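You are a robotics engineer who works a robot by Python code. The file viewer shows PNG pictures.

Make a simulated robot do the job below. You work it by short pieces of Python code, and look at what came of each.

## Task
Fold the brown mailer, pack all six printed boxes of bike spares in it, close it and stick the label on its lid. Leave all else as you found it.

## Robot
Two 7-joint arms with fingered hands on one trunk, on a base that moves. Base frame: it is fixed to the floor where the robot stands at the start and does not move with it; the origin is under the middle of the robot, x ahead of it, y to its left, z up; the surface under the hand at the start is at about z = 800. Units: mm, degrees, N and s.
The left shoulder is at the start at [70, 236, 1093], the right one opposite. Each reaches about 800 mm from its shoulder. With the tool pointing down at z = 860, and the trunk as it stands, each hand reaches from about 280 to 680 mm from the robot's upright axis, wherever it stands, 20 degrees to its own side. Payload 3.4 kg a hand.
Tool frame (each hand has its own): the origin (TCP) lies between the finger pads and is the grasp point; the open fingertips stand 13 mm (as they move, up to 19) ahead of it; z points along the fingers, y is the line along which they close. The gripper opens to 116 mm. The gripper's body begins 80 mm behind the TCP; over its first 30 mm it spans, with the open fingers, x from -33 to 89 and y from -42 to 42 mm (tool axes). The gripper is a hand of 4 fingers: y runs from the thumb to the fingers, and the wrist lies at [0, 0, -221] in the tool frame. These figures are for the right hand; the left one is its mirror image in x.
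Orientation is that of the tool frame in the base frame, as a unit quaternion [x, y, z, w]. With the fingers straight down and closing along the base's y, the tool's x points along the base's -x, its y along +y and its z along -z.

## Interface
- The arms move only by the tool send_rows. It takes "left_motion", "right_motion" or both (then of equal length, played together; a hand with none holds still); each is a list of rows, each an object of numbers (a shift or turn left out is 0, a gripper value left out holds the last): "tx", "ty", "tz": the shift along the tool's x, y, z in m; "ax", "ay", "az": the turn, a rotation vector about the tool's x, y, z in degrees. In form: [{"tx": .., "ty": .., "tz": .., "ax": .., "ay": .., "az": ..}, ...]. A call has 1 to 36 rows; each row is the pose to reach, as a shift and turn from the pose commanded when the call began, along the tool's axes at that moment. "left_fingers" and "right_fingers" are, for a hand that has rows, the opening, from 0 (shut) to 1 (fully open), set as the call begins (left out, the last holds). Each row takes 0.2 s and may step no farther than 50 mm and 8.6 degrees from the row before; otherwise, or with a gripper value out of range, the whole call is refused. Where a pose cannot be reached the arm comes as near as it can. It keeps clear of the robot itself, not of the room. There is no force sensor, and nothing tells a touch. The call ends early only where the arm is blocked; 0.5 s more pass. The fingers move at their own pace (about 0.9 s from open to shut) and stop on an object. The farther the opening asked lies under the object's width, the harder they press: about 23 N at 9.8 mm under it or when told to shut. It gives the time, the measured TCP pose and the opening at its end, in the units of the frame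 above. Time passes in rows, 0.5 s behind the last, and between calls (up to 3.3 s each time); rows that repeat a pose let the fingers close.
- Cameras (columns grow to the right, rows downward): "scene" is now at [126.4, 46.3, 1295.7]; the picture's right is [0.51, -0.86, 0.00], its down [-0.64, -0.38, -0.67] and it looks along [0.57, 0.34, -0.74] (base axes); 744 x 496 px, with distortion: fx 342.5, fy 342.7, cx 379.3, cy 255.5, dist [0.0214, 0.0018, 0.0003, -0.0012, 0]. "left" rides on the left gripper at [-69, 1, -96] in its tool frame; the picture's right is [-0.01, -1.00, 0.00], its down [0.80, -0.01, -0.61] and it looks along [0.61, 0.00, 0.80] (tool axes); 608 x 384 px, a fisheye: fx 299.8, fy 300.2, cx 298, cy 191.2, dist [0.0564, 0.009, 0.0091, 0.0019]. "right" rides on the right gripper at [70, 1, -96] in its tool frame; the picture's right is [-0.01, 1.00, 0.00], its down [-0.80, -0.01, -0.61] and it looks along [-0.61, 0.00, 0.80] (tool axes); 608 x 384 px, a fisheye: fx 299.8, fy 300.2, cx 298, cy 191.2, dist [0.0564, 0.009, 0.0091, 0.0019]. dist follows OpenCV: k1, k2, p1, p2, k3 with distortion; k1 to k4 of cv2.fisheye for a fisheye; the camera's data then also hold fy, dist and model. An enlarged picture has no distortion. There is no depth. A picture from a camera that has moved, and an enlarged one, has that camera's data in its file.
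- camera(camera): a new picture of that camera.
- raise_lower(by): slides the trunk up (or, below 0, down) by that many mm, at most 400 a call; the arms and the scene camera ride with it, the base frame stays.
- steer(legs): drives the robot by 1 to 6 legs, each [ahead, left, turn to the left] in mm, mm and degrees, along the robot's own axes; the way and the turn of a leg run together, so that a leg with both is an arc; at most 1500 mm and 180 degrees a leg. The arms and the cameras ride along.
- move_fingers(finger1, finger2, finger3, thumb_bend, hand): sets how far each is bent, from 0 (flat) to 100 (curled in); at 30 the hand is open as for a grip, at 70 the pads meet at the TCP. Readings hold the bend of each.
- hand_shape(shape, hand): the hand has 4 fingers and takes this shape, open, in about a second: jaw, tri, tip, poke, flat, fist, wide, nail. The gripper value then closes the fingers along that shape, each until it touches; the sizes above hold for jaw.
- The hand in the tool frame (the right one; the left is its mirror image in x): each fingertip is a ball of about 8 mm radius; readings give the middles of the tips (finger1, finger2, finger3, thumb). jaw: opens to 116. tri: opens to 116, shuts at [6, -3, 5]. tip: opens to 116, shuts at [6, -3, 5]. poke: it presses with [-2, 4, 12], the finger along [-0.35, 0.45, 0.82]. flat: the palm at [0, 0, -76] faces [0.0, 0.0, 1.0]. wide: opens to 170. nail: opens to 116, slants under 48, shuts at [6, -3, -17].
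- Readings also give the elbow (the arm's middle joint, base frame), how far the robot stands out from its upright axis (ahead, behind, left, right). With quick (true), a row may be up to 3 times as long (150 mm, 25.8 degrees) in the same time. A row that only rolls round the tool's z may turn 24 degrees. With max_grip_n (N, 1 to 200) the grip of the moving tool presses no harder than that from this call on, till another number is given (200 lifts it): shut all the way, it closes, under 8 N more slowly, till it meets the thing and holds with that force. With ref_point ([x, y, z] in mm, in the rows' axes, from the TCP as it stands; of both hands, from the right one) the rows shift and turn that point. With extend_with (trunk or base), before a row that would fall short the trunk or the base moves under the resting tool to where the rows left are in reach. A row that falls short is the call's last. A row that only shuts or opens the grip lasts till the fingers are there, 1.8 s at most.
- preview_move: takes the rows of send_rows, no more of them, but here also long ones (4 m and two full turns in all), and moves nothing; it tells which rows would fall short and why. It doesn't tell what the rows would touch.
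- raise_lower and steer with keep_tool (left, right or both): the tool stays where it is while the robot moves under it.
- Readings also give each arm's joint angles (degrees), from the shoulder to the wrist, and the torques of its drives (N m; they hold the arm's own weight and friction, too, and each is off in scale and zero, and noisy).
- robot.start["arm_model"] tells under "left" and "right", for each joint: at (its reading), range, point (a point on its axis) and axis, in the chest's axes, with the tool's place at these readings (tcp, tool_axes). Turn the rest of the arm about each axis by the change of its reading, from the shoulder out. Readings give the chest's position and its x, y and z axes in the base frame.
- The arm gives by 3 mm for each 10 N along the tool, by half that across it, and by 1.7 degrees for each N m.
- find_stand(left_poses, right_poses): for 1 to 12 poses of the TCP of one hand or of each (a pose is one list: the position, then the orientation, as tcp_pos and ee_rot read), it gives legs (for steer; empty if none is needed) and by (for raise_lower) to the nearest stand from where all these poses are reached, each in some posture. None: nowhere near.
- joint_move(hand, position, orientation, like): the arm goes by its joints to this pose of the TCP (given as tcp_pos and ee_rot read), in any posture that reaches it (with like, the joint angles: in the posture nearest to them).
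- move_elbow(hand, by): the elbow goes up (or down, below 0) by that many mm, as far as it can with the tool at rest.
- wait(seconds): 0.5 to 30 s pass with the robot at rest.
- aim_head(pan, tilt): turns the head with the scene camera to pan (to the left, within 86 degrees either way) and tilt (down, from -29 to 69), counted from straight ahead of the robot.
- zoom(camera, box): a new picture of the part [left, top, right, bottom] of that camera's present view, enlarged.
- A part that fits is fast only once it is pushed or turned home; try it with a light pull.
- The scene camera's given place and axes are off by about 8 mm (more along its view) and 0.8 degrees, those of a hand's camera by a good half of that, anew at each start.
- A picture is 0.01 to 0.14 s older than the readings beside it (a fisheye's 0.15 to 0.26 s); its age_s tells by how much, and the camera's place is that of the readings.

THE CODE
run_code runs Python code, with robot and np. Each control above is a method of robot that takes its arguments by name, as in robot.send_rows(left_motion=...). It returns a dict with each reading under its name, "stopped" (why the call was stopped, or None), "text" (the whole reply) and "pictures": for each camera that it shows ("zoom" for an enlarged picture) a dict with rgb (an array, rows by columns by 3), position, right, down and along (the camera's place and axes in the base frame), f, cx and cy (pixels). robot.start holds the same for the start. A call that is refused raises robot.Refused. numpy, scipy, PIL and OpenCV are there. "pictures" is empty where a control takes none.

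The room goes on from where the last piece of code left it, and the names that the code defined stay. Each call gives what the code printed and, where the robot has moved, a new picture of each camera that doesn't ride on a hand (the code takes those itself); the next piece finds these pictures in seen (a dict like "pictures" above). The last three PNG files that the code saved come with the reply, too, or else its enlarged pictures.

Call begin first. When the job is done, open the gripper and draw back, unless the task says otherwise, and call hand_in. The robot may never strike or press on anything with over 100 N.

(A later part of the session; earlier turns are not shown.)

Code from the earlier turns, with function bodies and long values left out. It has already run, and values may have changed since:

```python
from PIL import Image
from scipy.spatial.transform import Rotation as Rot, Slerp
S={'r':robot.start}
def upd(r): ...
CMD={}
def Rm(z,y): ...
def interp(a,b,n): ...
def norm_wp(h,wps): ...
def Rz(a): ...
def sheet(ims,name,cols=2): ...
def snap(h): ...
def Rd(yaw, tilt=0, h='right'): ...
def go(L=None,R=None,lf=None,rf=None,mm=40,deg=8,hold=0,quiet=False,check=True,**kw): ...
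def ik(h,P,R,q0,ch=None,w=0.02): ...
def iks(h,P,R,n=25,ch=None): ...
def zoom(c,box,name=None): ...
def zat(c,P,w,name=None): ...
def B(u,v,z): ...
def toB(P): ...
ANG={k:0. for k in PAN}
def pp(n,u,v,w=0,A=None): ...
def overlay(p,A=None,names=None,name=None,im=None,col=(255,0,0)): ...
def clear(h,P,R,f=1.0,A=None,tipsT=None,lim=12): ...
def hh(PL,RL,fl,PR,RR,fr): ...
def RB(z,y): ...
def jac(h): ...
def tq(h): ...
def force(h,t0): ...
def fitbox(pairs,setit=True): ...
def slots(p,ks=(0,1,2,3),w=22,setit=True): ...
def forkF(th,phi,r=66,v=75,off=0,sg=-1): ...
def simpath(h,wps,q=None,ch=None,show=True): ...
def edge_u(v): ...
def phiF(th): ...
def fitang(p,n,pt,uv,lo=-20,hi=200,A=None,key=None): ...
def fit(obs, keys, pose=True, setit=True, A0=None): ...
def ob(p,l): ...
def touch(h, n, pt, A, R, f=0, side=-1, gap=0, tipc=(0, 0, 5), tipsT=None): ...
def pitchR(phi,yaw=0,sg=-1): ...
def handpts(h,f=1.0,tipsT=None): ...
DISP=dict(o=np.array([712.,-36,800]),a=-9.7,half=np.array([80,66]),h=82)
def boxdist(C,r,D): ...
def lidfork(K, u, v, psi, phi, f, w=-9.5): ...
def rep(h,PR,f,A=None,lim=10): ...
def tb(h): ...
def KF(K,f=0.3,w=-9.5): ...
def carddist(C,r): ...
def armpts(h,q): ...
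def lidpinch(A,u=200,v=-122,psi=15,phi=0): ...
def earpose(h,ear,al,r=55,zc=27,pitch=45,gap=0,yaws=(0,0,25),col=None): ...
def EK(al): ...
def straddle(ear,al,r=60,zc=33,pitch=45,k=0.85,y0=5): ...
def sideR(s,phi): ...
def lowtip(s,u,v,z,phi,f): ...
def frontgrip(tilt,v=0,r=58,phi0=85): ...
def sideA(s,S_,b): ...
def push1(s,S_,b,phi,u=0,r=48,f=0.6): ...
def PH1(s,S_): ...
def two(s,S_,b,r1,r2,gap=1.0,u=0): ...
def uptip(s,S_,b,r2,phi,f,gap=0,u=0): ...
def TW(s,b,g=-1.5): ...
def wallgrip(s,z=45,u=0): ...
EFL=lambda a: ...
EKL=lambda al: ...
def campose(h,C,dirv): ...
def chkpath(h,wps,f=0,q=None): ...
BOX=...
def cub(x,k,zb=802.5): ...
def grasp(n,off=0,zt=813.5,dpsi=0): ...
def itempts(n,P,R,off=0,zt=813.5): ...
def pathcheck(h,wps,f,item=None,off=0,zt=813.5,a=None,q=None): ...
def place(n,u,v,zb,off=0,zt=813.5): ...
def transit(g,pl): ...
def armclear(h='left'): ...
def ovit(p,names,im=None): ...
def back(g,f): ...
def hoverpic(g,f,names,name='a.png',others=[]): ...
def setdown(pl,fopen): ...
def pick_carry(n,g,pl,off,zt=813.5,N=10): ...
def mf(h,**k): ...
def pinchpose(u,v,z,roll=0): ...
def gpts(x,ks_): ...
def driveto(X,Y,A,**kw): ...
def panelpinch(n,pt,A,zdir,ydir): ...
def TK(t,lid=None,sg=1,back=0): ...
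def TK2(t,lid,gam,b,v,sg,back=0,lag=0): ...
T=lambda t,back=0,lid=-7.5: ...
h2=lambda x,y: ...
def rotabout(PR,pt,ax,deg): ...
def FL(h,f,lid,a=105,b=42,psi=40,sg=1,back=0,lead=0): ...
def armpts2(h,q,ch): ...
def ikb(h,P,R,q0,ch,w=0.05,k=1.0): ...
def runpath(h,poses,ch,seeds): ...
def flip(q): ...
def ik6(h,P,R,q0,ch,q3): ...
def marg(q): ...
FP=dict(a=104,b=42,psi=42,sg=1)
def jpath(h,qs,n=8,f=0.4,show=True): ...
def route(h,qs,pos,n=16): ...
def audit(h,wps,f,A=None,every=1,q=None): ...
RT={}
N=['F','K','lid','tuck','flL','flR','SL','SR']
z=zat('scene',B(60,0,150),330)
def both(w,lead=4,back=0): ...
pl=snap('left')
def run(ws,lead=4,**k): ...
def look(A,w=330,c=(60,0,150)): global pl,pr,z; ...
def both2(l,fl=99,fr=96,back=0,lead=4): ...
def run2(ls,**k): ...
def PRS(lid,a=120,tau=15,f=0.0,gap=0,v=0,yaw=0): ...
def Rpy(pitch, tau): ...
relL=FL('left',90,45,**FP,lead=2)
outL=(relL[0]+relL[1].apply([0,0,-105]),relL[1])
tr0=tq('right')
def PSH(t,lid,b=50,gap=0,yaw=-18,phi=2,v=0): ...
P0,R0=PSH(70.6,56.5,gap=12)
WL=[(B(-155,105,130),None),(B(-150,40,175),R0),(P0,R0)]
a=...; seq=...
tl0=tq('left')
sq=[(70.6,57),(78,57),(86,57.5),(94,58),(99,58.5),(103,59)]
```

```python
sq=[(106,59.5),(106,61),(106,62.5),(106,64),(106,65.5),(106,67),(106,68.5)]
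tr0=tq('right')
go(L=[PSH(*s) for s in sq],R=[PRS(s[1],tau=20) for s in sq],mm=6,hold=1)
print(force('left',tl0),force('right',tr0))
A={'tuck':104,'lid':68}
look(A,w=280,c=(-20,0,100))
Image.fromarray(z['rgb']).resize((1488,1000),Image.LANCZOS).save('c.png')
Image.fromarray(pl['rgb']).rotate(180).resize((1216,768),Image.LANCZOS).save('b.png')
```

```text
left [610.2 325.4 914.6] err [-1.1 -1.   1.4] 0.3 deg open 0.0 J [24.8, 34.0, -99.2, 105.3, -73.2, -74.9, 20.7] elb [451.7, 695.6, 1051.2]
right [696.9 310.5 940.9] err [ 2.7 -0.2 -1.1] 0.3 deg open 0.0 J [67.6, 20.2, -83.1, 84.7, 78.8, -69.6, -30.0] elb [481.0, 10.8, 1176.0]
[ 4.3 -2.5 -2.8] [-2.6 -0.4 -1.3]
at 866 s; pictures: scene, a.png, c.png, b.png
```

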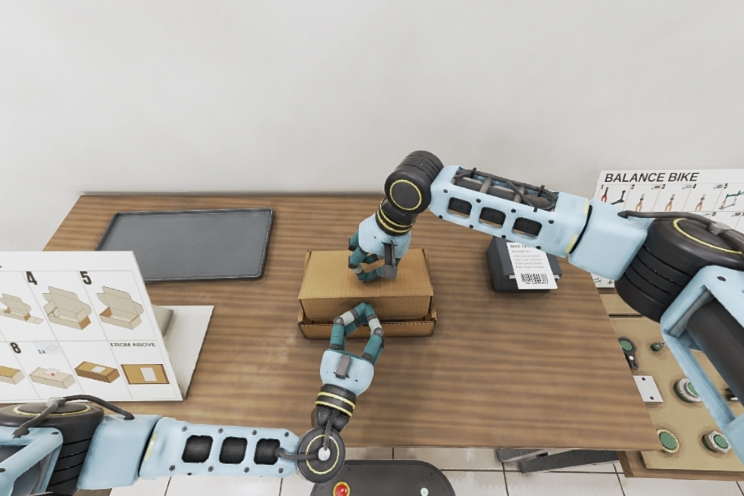

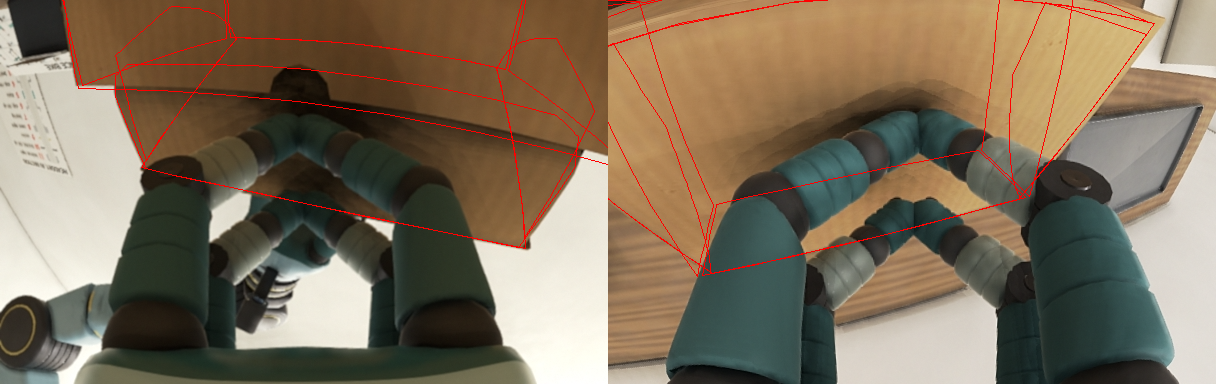

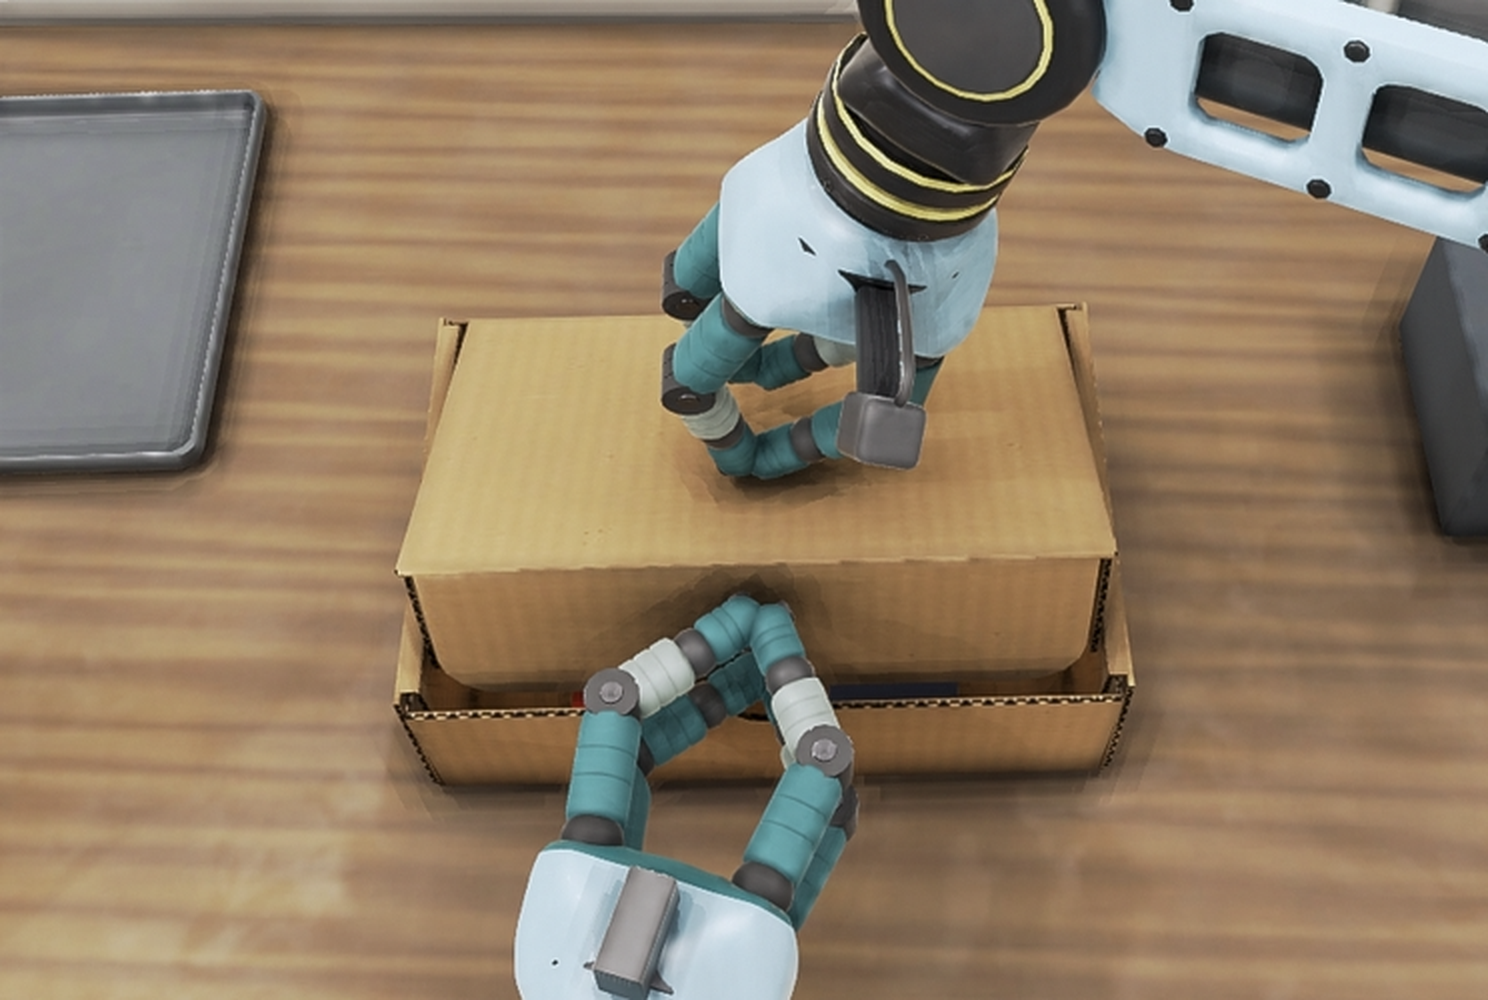

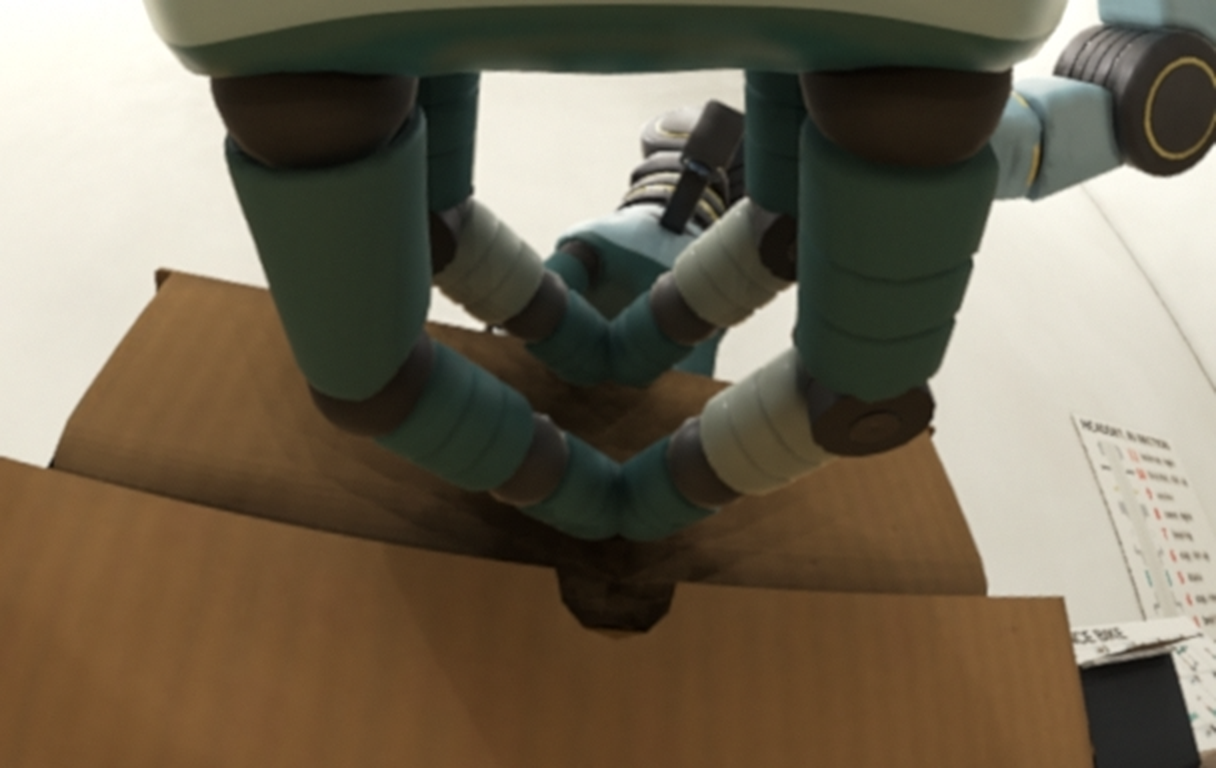

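```python
P,R=CMD['left'];bk=Rz(BOX['a']).apply([-1,0,0])
go(L=[(P+bk*5+[0,0,1],R),(P+bk*10+[0,0,2],R),(P+bk*16+[0,0,3],R),(P+bk*60+[0,0,5],R)],R=[PRS(l,tau=20) for l in (69.5,70.5,71.5,72)],mm=10,hold=1)
tr0=tq('right')
go(R=[PRS(l,tau=20) for l in (74,76,78,80,82)],mm=6,hold=1);print(force('right',tr0))
A={'tuck':92,'lid':82}
look(A,w=280,c=(-20,0,100))
Image.fromarray(z['rgb']).resize((1488,1000),Image.LANCZOS).save('c.png')
```

```text
left [552.4 335.5 919.5] err [0.4 0.  1.3] 0.3 deg open 0.0 J [20.1, 34.6, -103.7, 109.6, -78.5, -81.4, 17.6] elb [430.9, 701.5, 1047.3]
right [692.3 312.2 936.7] err [1.3 1.  1.2] 0.2 deg open 0.0 J [67.1, 20.4, -83.4, 85.1, 78.3, -69.1, -29.7] elb [479.7, 10.8, 1172.7]
right [686.6 312.8 917. ] err [2.7 0.5 1.2] 0.2 deg open 0.0 J [65.0, 20.5, -84.5, 85.1, 76.6, -67.2, -29.6] elb [475.8, 10.0, 1163.4]
[ 1.1  0.9 -1.3]
at 871 s; pictures: scene, a.png, c.png
```

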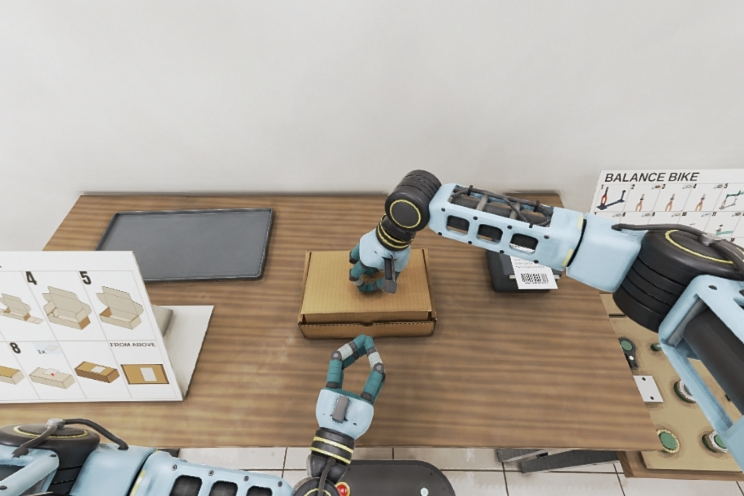

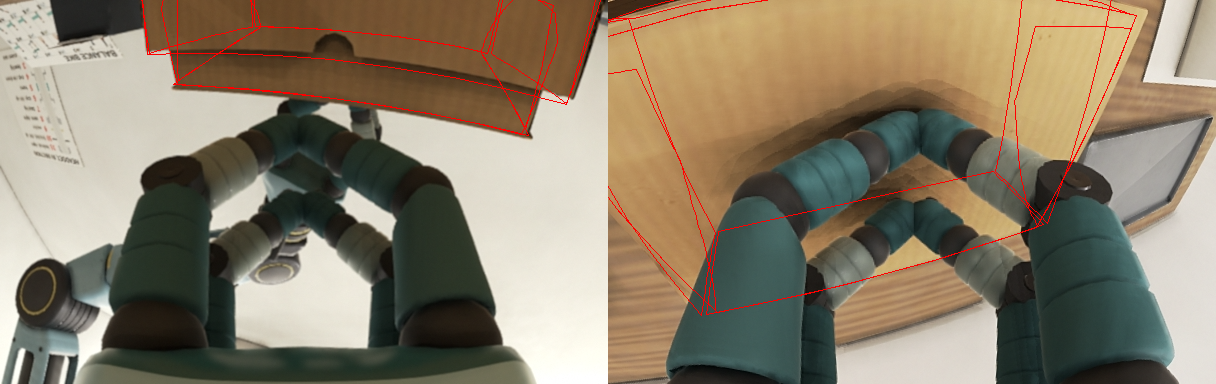

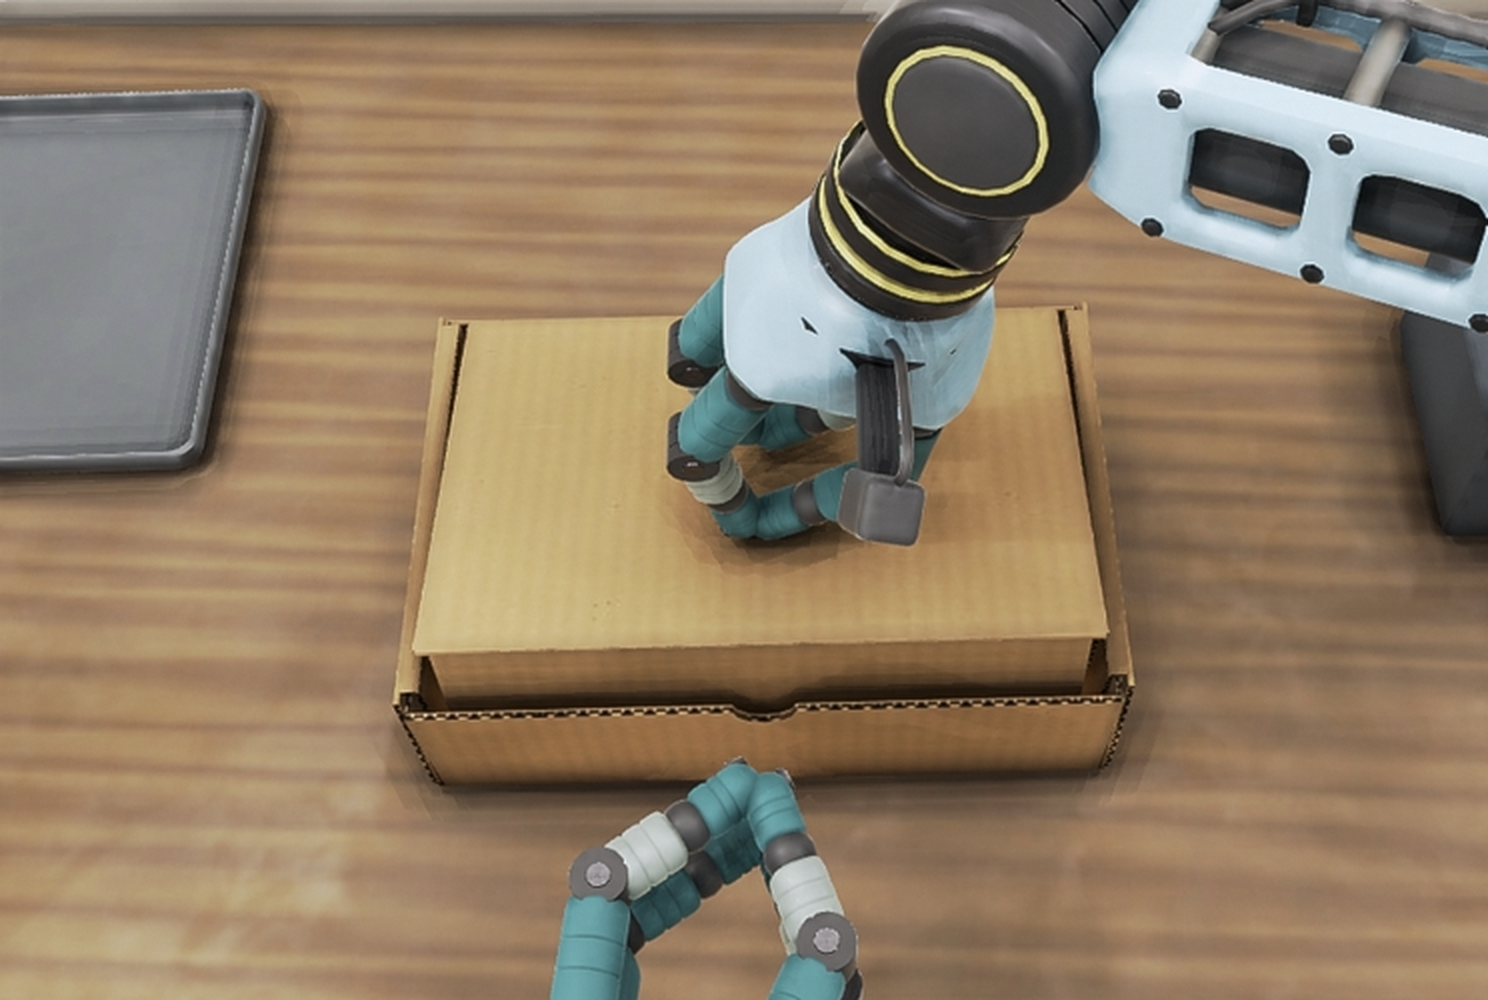

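```python
for ls in ((84,86,88),(90,91),(92,93)):
    go(R=[PRS(l,tau=20) for l in ls],mm=6,hold=1);print(ls,force('right',tr0),tb('right')[:,2])
A={'tuck':90,'lid':91}
look(A,w=280,c=(-20,0,100))
Image.fromarray(z['rgb']).resize((1488,1000),Image.LANCZOS).save('c.png')
overlay(pl,A,names=N).rotate(180).resize((1216,768),Image.LANCZOS).save('b.png')
```

```text
right [684.3 312.3 904.2] err [ 2.9 -0.4  0.7] 0.2 deg open 0.0 J [63.8, 20.2, -85.0, 84.4, 75.7, -66.0, -30.0] elb [473.4, 11.3, 1158.5]
(84, 86, 88) [ 0.9  0.4 -0.4] [101.7 103.3  99.9  98.9]
right [682.3 313.  897.3] err [1.7 0.2 0.1] 0.4 deg open 0.0 J [63.2, 20.1, -85.3, 83.9, 75.2, -65.4, -30.1] elb [469.8, 17.1, 1155.0]
(90, 91) [ 2.5  1.8 -1.4] [94.8 96.3 93.  92. ]
right [681.9 314.8 895.6] err [1.7 1.9 1.2] 0.3 deg open 0.0 J [63.0, 20.1, -85.4, 83.9, 75.0, -65.2, -30.1] elb [470.4, 12.1, 1157.3]
(92, 93) [ 2.   1.4 -1.5] [93.2 94.6 91.3 90.3]
at 874 s; pictures: scene, a.png, c.png, b.png
```

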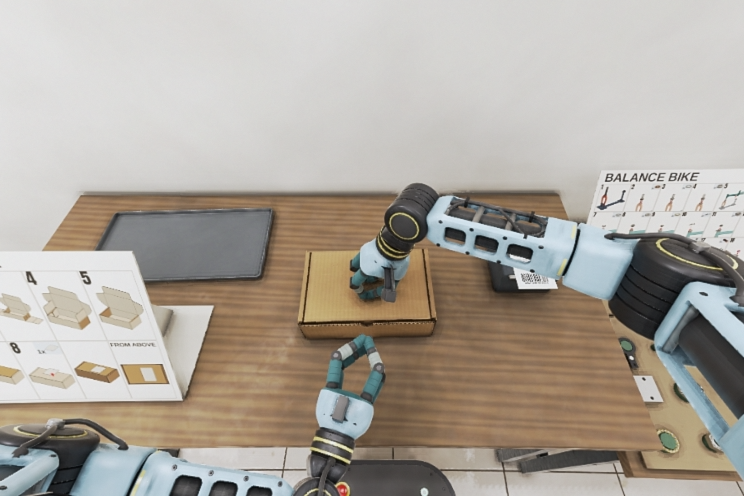

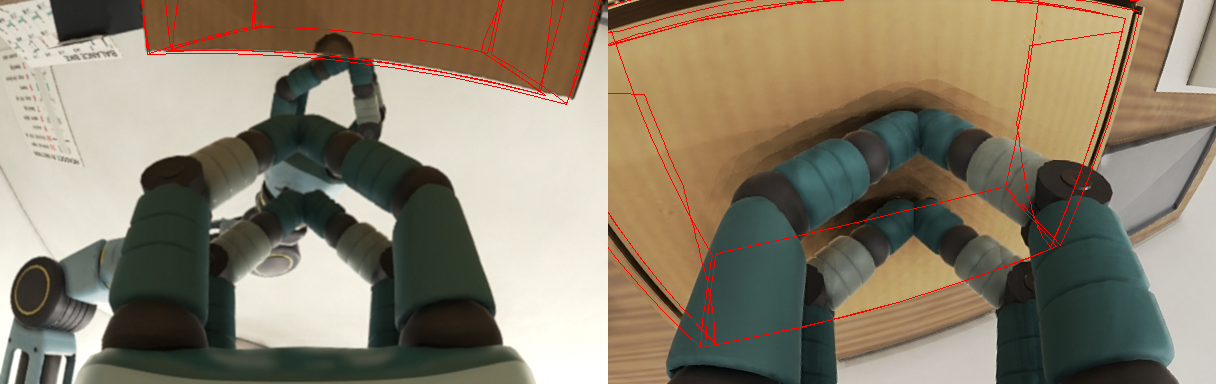

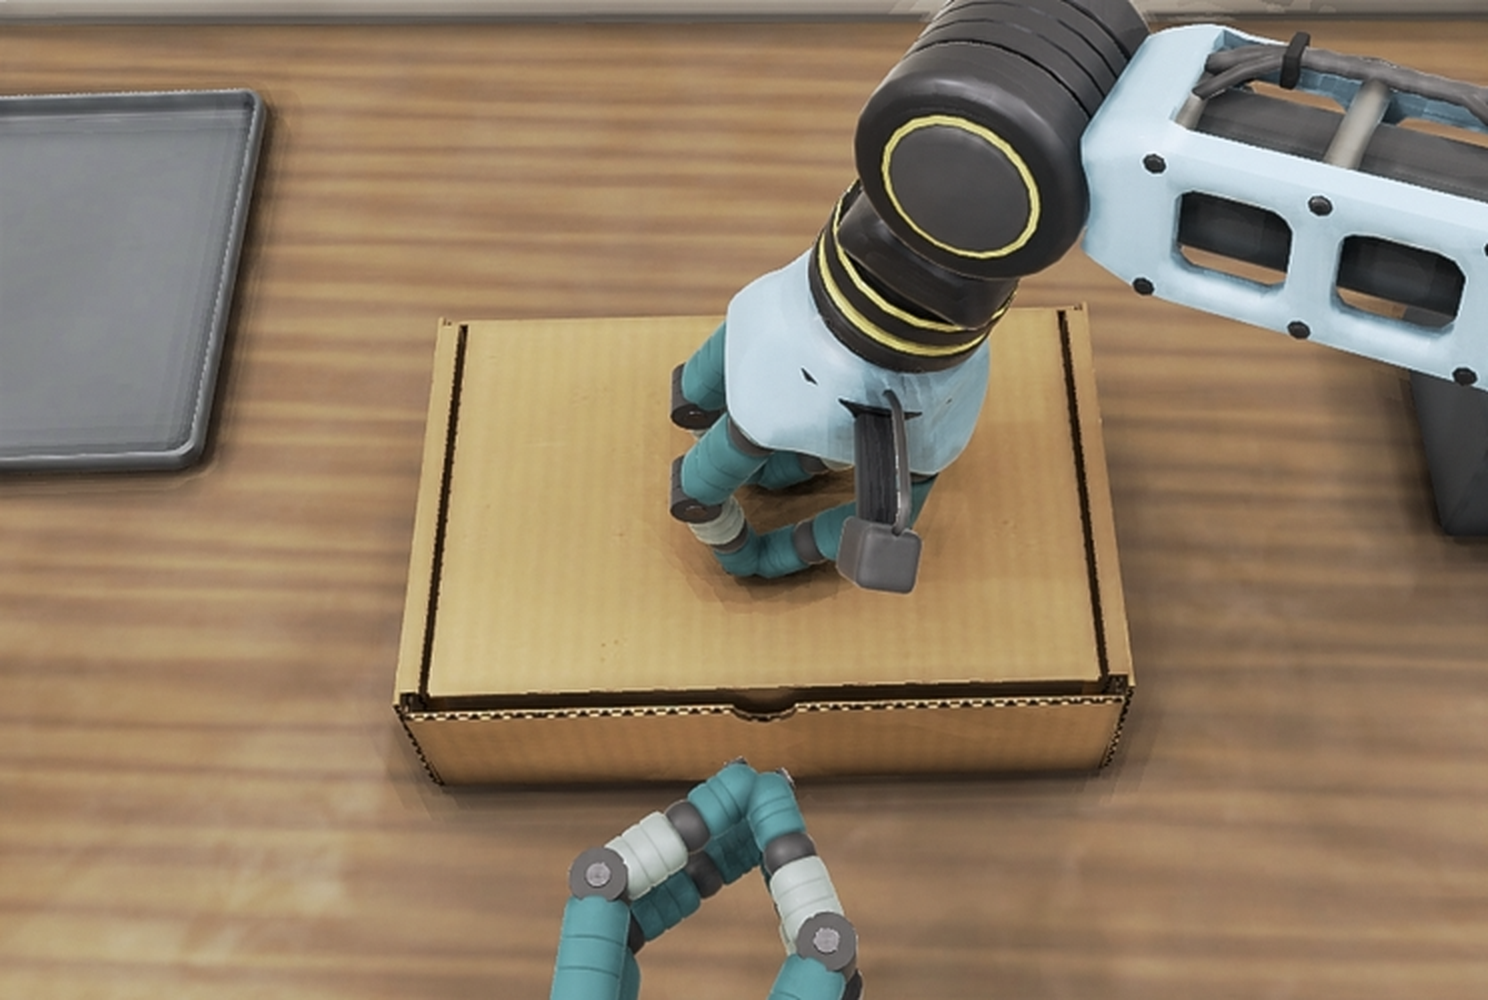

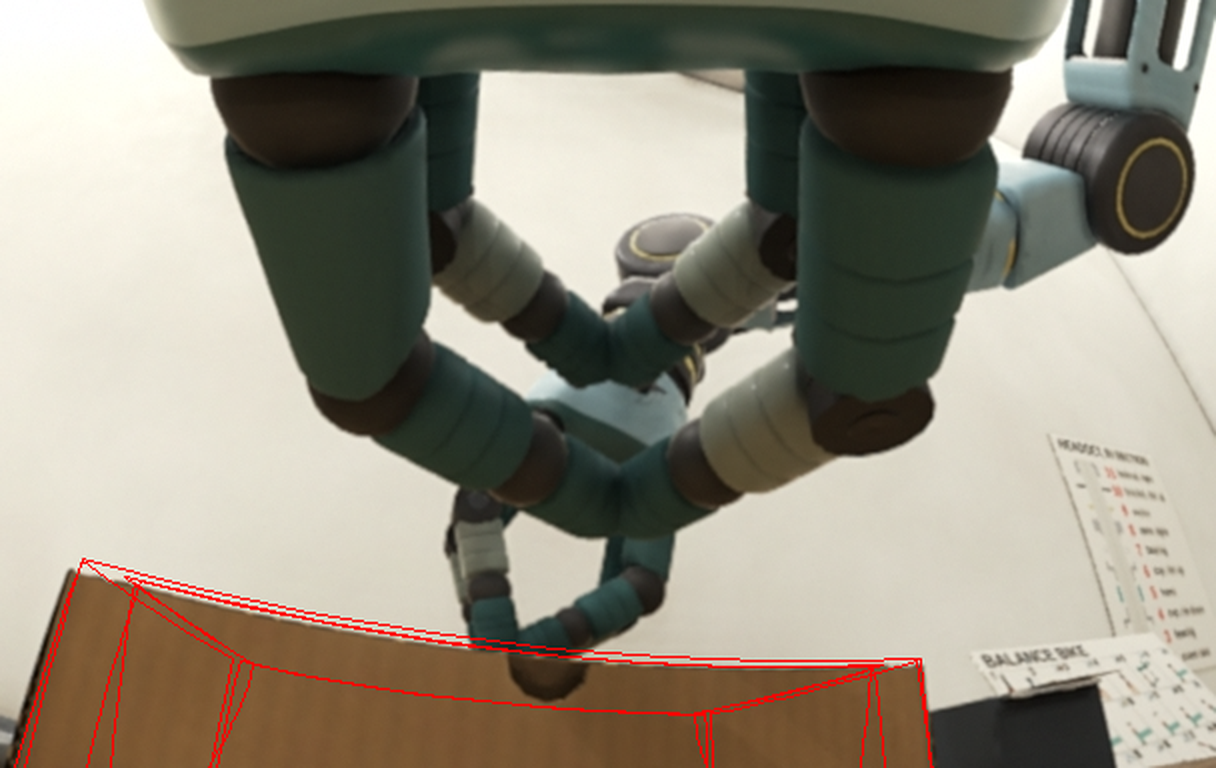

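```python
P,R=CMD['right']
for dz in (-2,-4,-5.5):
    go(R=(P+[0,0,dz],R),hold=2);F=force('right',tr0);print(dz,F,tb('right')[:,2])
    if F[2]<-10: break
z0=zat('scene',B(-80,-60,80),110)
go(R=[(P+[0,0,5],R),(P+[0,0,70],R)],mm=12,hold=1)
z1=zat('scene',B(-80,-60,80),110)
upd(robot.wait(seconds=10))
z2=zat('scene',B(-80,-60,80),110)
sheet([Image.fromarray(x['rgb']) for x in (z0,z1,z2)],'a.png',2)
pl=snap('left');overlay(pl,A,names=N).rotate(180).resize((1216,768),Image.LANCZOS).save('b.png')
```

```text
right [682.9 312.4 893.9] err [ 2.7 -0.5  1.5] 0.2 deg open 0.0 J [62.8, 20.0, -85.5, 83.8, 74.7, -64.9, -30.1] elb [471.0, 15.1, 1154.4]
-2 [ 0.2 -0.1 -1.1] [91.4 93.  89.6 88.6]
right [682.8 313.5 892.8] err [2.6 0.6 2.4] 0.4 deg open 0.0 J [62.6, 20.0, -85.6, 83.6, 74.5, -64.6, -30.2] elb [470.2, 10.8, 1155.7]
-4 [-0.4 -0.4 -2.3] [90.2 92.  88.4 87.4]
right [682.8 313.2 892.4] err [2.6 0.3 3.5] 0.5 deg open 0.0 J [62.5, 20.0, -85.6, 83.6, 74.4, -64.5, -30.2] elb [470.2, 10.8, 1155.7]
-5.5 [ 0.3  0.4 -5.6] [89.8 91.6 88.  87. ]
right [681.  314.  963.8] err [ 0.8  1.1 -0.6] 0.3 deg open 0.0 J [69.1, 22.5, -82.4, 91.0, 79.1, -71.7, -25.9] elb [478.5, -0.7, 1183.8]
at 889 s; pictures: scene, a.png, b.png
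```

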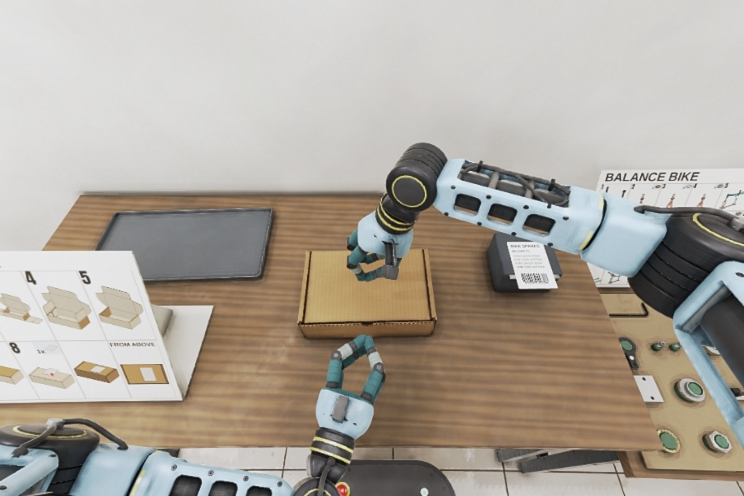

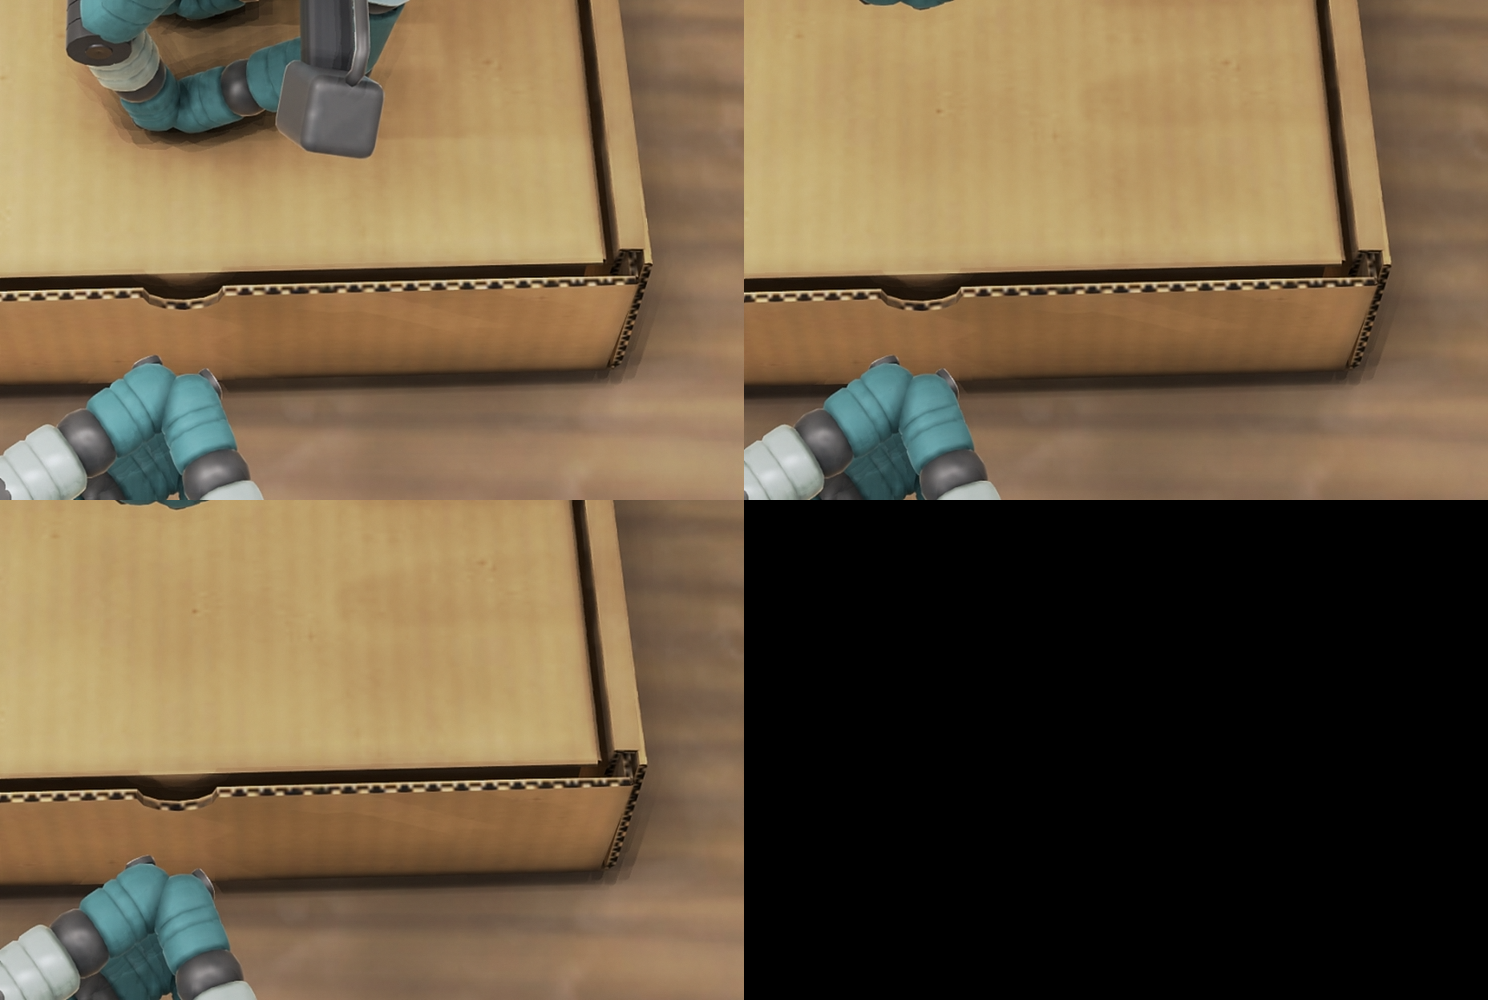

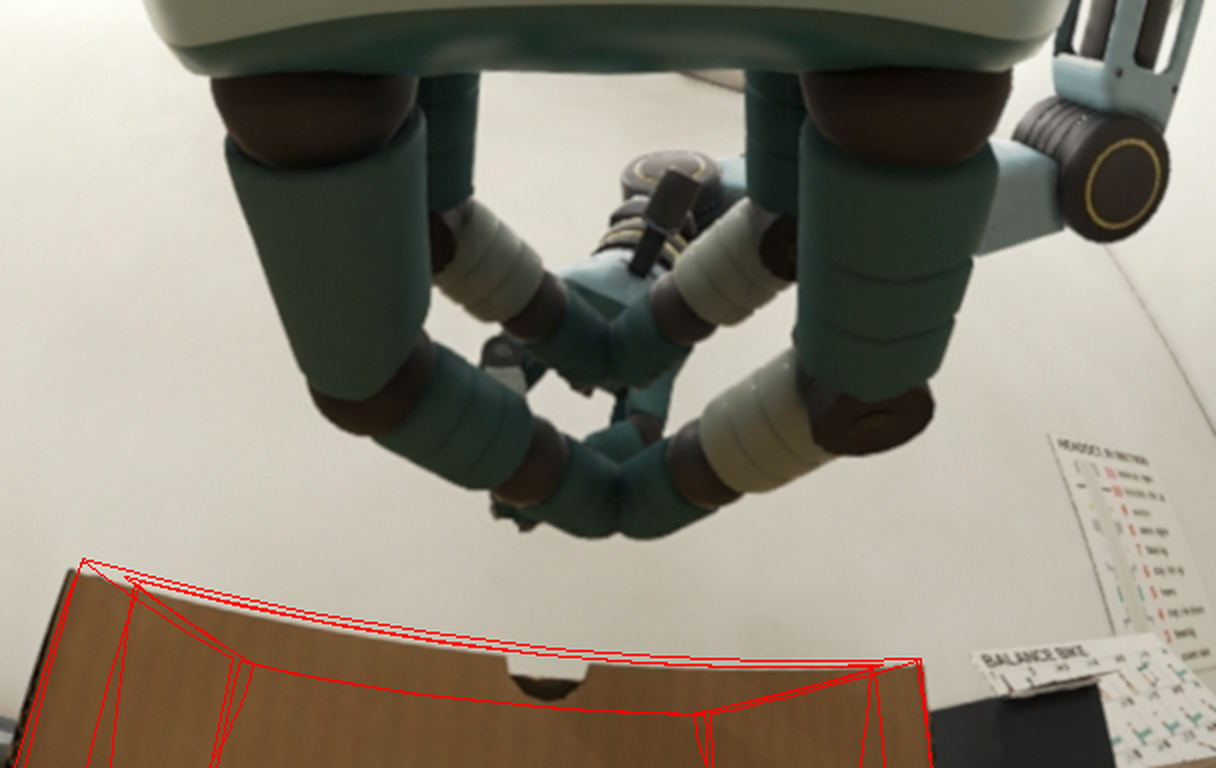

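```python
ANG.update({'lid':92.2,'tuck':88})
go(R=((640,120,1010),Rd(-9.7,0)),rf=0.6,hold=1)
zc=zoom('scene',[0,320,200,410]);Image.fromarray(zc['rgb']).resize((zc['rgb'].shape[1]*2,zc['rgb'].shape[0]*2),Image.LANCZOS).save('a.png')
pr=snap('right');Image.fromarray(pr['rgb']).resize((1216,768),Image.LANCZOS).save('b.png')
zd=zat('scene',np.array([690,-30,870.]),130,'c.png')
```

```text
right [ 639.3  121.  1010. ] err [-0.7  1.   0. ] 0.2 deg open 70.3 J [78.0, 46.3, -83.8, 106.7, 81.3, -90.1, -30.7] elb [420.5, -88.8, 1234.0]
at 891 s; pictures: scene, a.png, b.png, c.png
```

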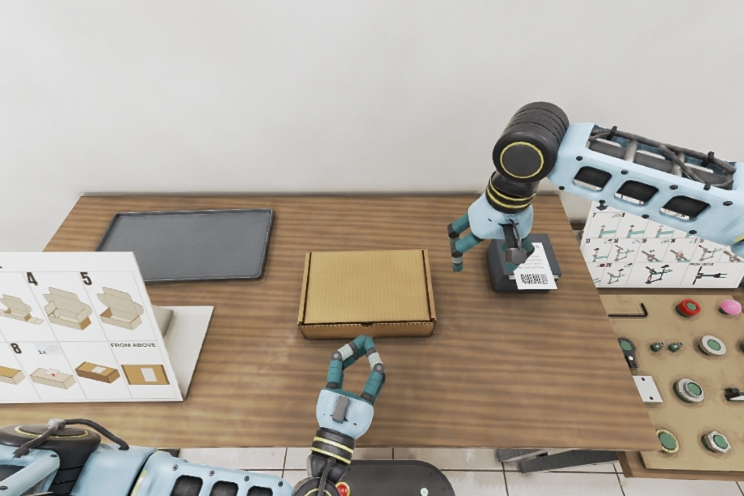

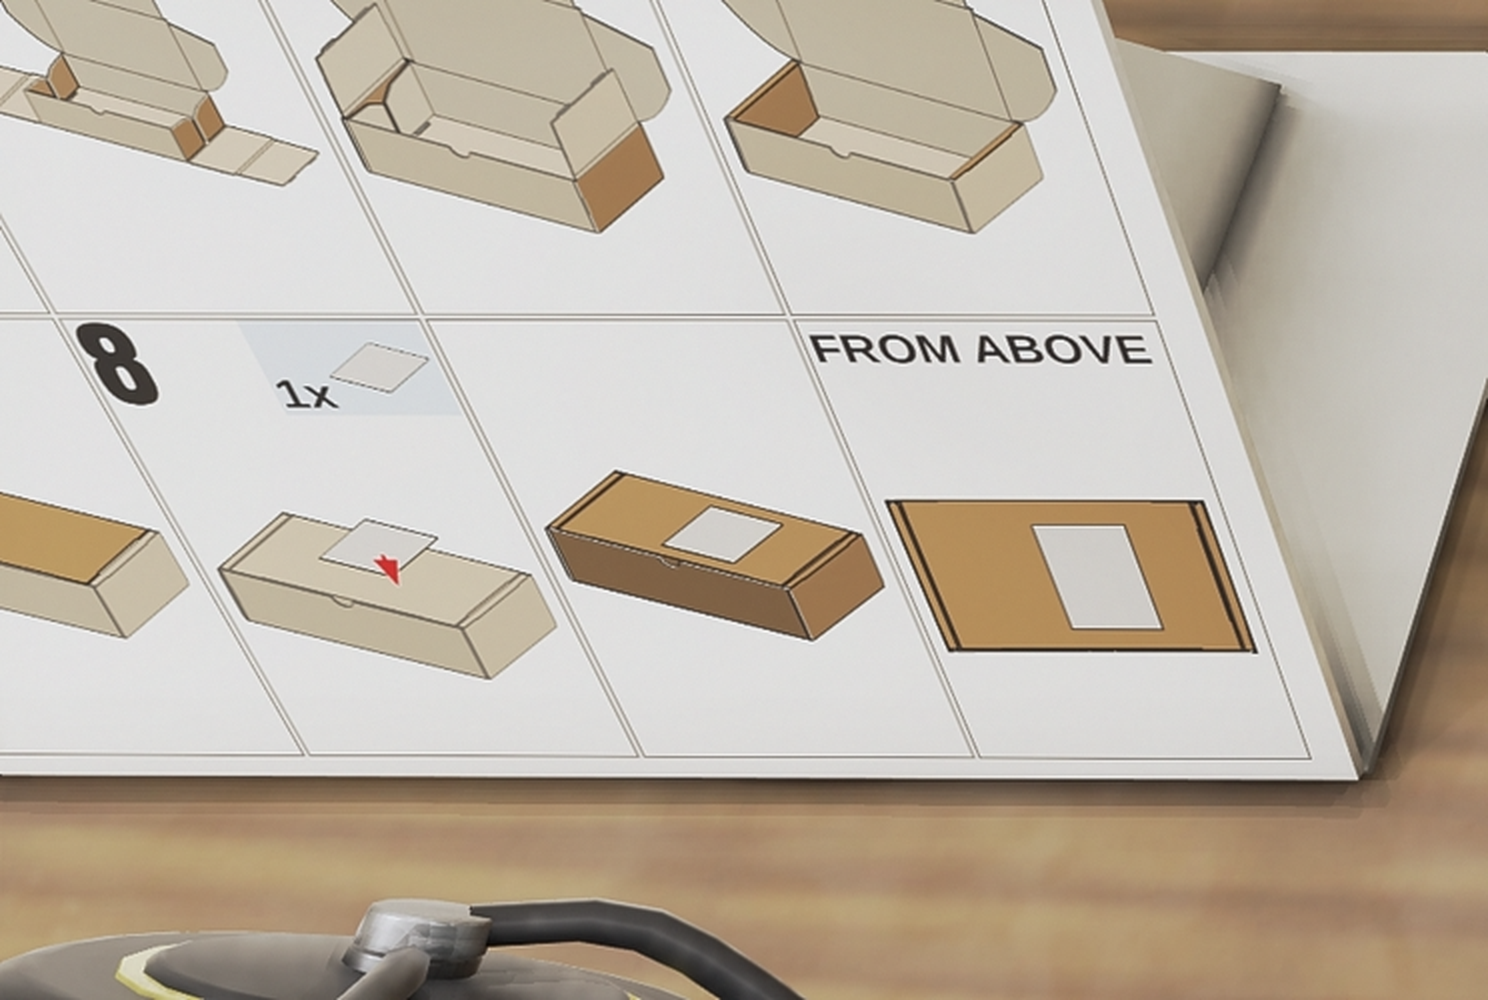

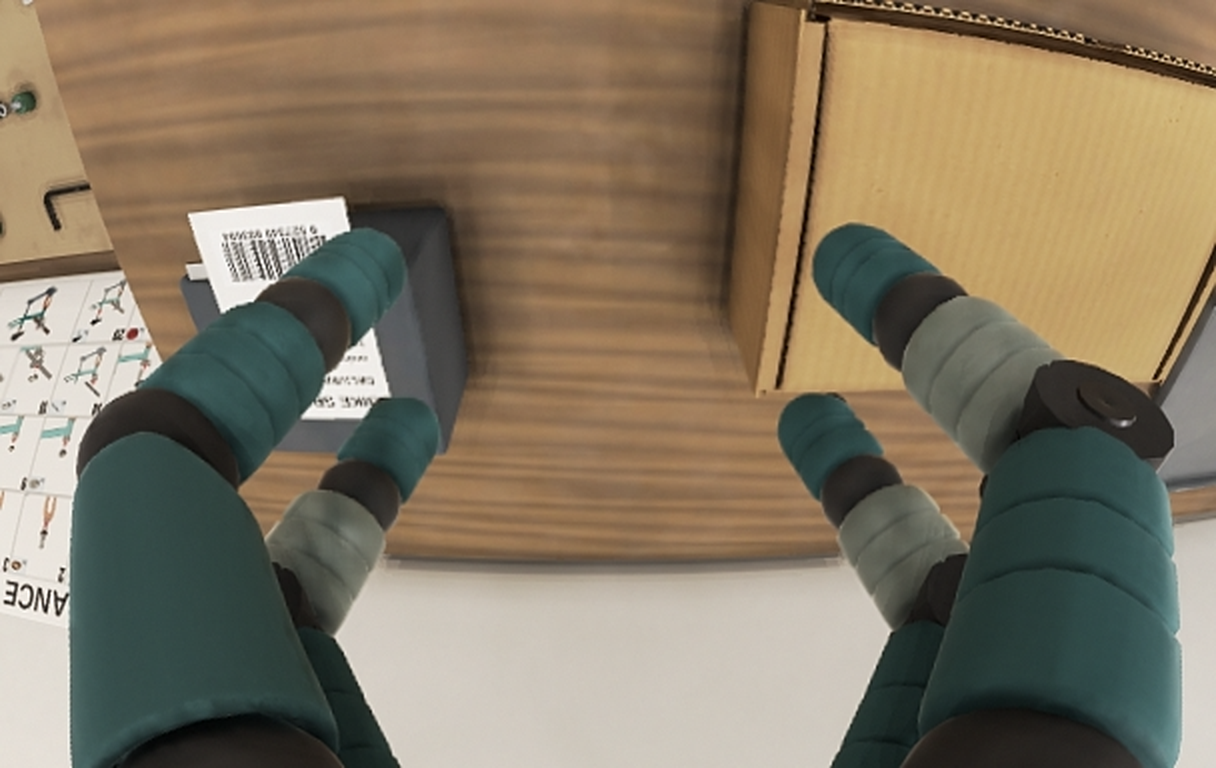

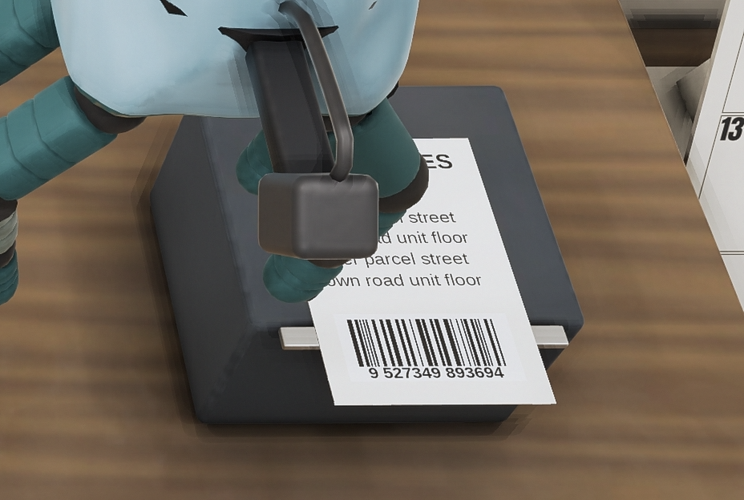

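```python
def RpyL(pitch,tau):
    p=np.radians(pitch);R=RB([np.cos(p),0,-np.sin(p)],[0,-1,0]);return R*Rot.from_euler('x',-tau,degrees=True)
print(np.round(RpyL(90,20).as_matrix(),2))
WL=[(B(-150,60,170),RpyL(15,25)),(B(-90,110,210),RpyL(45,40)),(B(20,130,200),RpyL(85,25))]
a=CMD['left'];seq=[]
for w in norm_wp('left',WL): seq+=interp(a,w,3);a=w
audit('left',seq,0.0)
DA=-9.7
def RD(phi,sg=1,yaw=0):
    p=np.radians(phi);return Rz(DA+yaw)*Rm([np.cos(p),0,-np.sin(p)],sg*np.array([np.sin(p),0,np.cos(p)]))
LN=np.array([634,21,880.])+Rz(DA).apply([0,-38,0]);du=Rz(DA).apply([1,0,0]);dv=Rz(DA).apply([0,1,0])
for sg in (1,-1):
    s=iks('right',LN+du*6,RD(0,sg),n=6);print(sg,[(round(x[0]),np.round(x[1]).astype(int).tolist()) for x in s[:3]])
    s=iks('right',B(-48,-18,126),RD(25,sg),n=6);print(sg,[(round(x[0]),np.round(x[1]).astype(int).tolist()) for x in s[:3]])
print(DISP)
```

```text
[[ 1.  -0.1 -0.1]
 [-0.1 -0.9 -0.3]
 [ 0.   0.3 -0.9]]
[554. 355. 935.] [  22.   43. -104.  119.  -75.  -77.   18.] e0.0 {'table': 54.2} card 262 169 disp 311 469
[556. 374. 953.] [  25.   51. -105.  128.  -71.  -72.   18.] e0.0 {'table': 80.2} card 245 183 disp 332 493
[559. 394. 970.] [  28.   61. -105.  137.  -67.  -67.   18.] e0.0 {'table': 106.3} card 228 200 disp 353 517
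[581. 407. 983.] [  35.   72. -101.  142.  -54.  -50.   24.] e6.1 {'table': 137.4} card 201 200 disp 365 531
[603. 421. 997.] [ 46.  82. -99. 142. -38. -28.  27.] e13.6 {'table': 167.8} card 170 172 disp 379 550
[ 625.  434. 1010.] [ 58.  88. -96. 142.  17. -16. -11.] e0.2 {'table': 182.2} card 140 147 disp 395 573
[ 663.  435. 1007.] [ 69.  80. -93. 134.  64. -30. -39.] e0.0 {'table': 181.3} card 116 123 disp 395 562
[ 700.  436. 1003.] [ 74.  69. -90. 120.  85. -46. -46.] e0.0 {'table': 181.5} card 113 110 disp 398 554
[ 737.  437. 1000.] [ 78.  57. -88. 101.  97. -62. -49.] e0.0 {'table': 182.5} card 135 104 disp 404 549
1 [(42, [-24, 24, -9, 93, 41, 27, -20]), (36, [-25, 13, 0, 93, 12, 23, 1]), (29, [25, 58, -91, 93, -76, -70, 143])]
1 [(32, [0, 9, -61, 107, -54, -68, 68]), (24, [36, 17, -94, 107, -30, -91, 93]), (20, [-17, -3, -47, 107, -65, -52, 58])]
-1 [(51, [6, 56, -66, 93, -85, -60, -39]), (42, [32, 58, -99, 93, -73, -73, -36]), (31, [3, 55, -61, 93, 93, 58, 141])]
-1 [(36, [8, 13, -69, 107, -49, -75, -106]), (32, [0, 9, -61, 107, 126, 69, 69]), (30, [-4, 7, -57, 107, -57, -65, -114])]
{'o': array([712., -36., 800.]), 'a': -9.7, 'half': array([80, 66]), 'h': 82}
at 891 s; pictures: none, as the robot has not moved
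```

```python
WL=[(B(-130,40,175),RpyL(15,18)),(B(-50,80,195),RpyL(45,28)),(B(20,130,200),RpyL(85,22))]
a=CMD['left'];seq=[]
for w in norm_wp('left',WL): seq+=interp(a,w,3);a=w
audit('left',seq,0.0)
for sg,qg in ((1,[0,45,-50,95,-60,-45,100]),(-1,[6,56,-66,93,-85,-60,-39])):
    PRE=(LN-du*70+[0,0,30],RD(10,sg))
    q,e=ik('right',*PRE,np.array(qg,float));print(sg,np.round(q),e)
    RT[sg]=route('right',[np.array(S['r']['right_joint angles']),q],[(600,70,990),(570,20,950),PRE[0]],n=12);RT[sg][-1]=PRE
    audit('right',RT[sg],0.4,every=2)
```

```text
[560. 347. 937.] [  22.   40. -103.  118.  -73.  -79.   15.] e0.0 {'table': 56.1} card 271 164 disp 302 456
[568. 359. 956.] [  24.   45. -101.  127.  -66.  -77.   12.] e0.0 {'table': 84.3} card 261 171 disp 315 467
[575. 371. 975.] [ 26.  50. -99. 135. -59. -75.   9.] e0.0 {'table': 112.7} card 249 178 disp 328 479
[604. 380. 982.] [ 33.  59. -95. 141. -39. -65.   9.] e0.0 {'table': 139.0} card 228 181 disp 335 486
[632. 389. 988.] [ 43.  66. -91. 142. -15. -53.   6.] e2.1 {'table': 160.2} card 201 173 disp 343 495
[660. 399. 995.] [ 55.  70. -89. 139.  14. -42.  -5.] e0.0 {'table': 167.8} card 170 155 disp 354 509
[686. 412. 997.] [ 64.  68. -86. 131.  49. -45. -23.] e0.0 {'table': 171.9} card 146 132 disp 370 518
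[712. 424. 998.] [ 69.  63. -83. 118.  75. -55. -37.] e0.0 {'table': 176.9} card 137 115 disp 386 529
[ 737.  437. 1000.] [ 72.  55. -80. 102.  91. -68. -46.] e0.0 {'table': 182.7} card 140 104 disp 403 542
1 [-15.  70. -53. 117. -76. -60. 130.] 0.009699972441215395
[ 619.   95. 1002.] [ 75.  53. -86. 122.  63. -90.   7.] e0.0 {'table': 184.2} card 500 519 disp 117 308
[600.  70. 990.] [ 69.  57. -89. 133.  40. -96.  39.] e0.0 {'table': 162.7} card 495 512 disp 109 298
[583.  43. 972.] [  60.   60.  -97.  138.   12. -100.   65.] e0.0 {'table': 134.7} card 502 520 disp 91 279
[570.  20. 950.] [  51.   63. -106.  135.  -18.  -97.   86.] e0.0 {'table': 107.4} card 521 544 disp 79 261
[562.   5. 930.] [  45.   67. -113.  127.  -43.  -89.  109.] e0.0 {'table': 79.0} card 547 588 disp 69 258
[559.  -5. 910.] [  44.   72. -118.  117.  -66.  -75.  136.] e0.0 {'table': 55.9} card 586 653 disp 69 260
-1 [ -1.  73. -68. 117. -73. -64. -48.] 0.007454959687920478
[ 619.   95. 1002.] [ 78.  52. -89. 121.  64. -91. -22.] e0.0 {'table': 179.9} card 501 511 disp 119 309
[600.  70. 990.] [ 77.  54. -98. 132.  43. -96. -18.] e0.0 {'table': 158.8} card 495 501 disp 107 298
[583.  43. 972.] [  75.   55. -112.  136.   18. -101.  -19.] e0.0 {'table': 133.2} card 505 511 disp 83 277
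[570.  20. 950.] [  74.   55. -129.  134.   -9. -102.  -25.] e0.0 {'table': 107.4} card 533 539 disp 68 260
[562.   5. 930.] [  73.   55. -145.  127.  -32.  -99.  -31.] e0.0 {'table': 78.9} card 580 586 disp 65 257
[559.  -5. 910.] [  66.   65. -145.  117.  -60.  -84.  -39.] e0.0 {'table': 55.9} card 622 653 disp 69 260
at 891 s; pictures: none, as the robot has not moved
```

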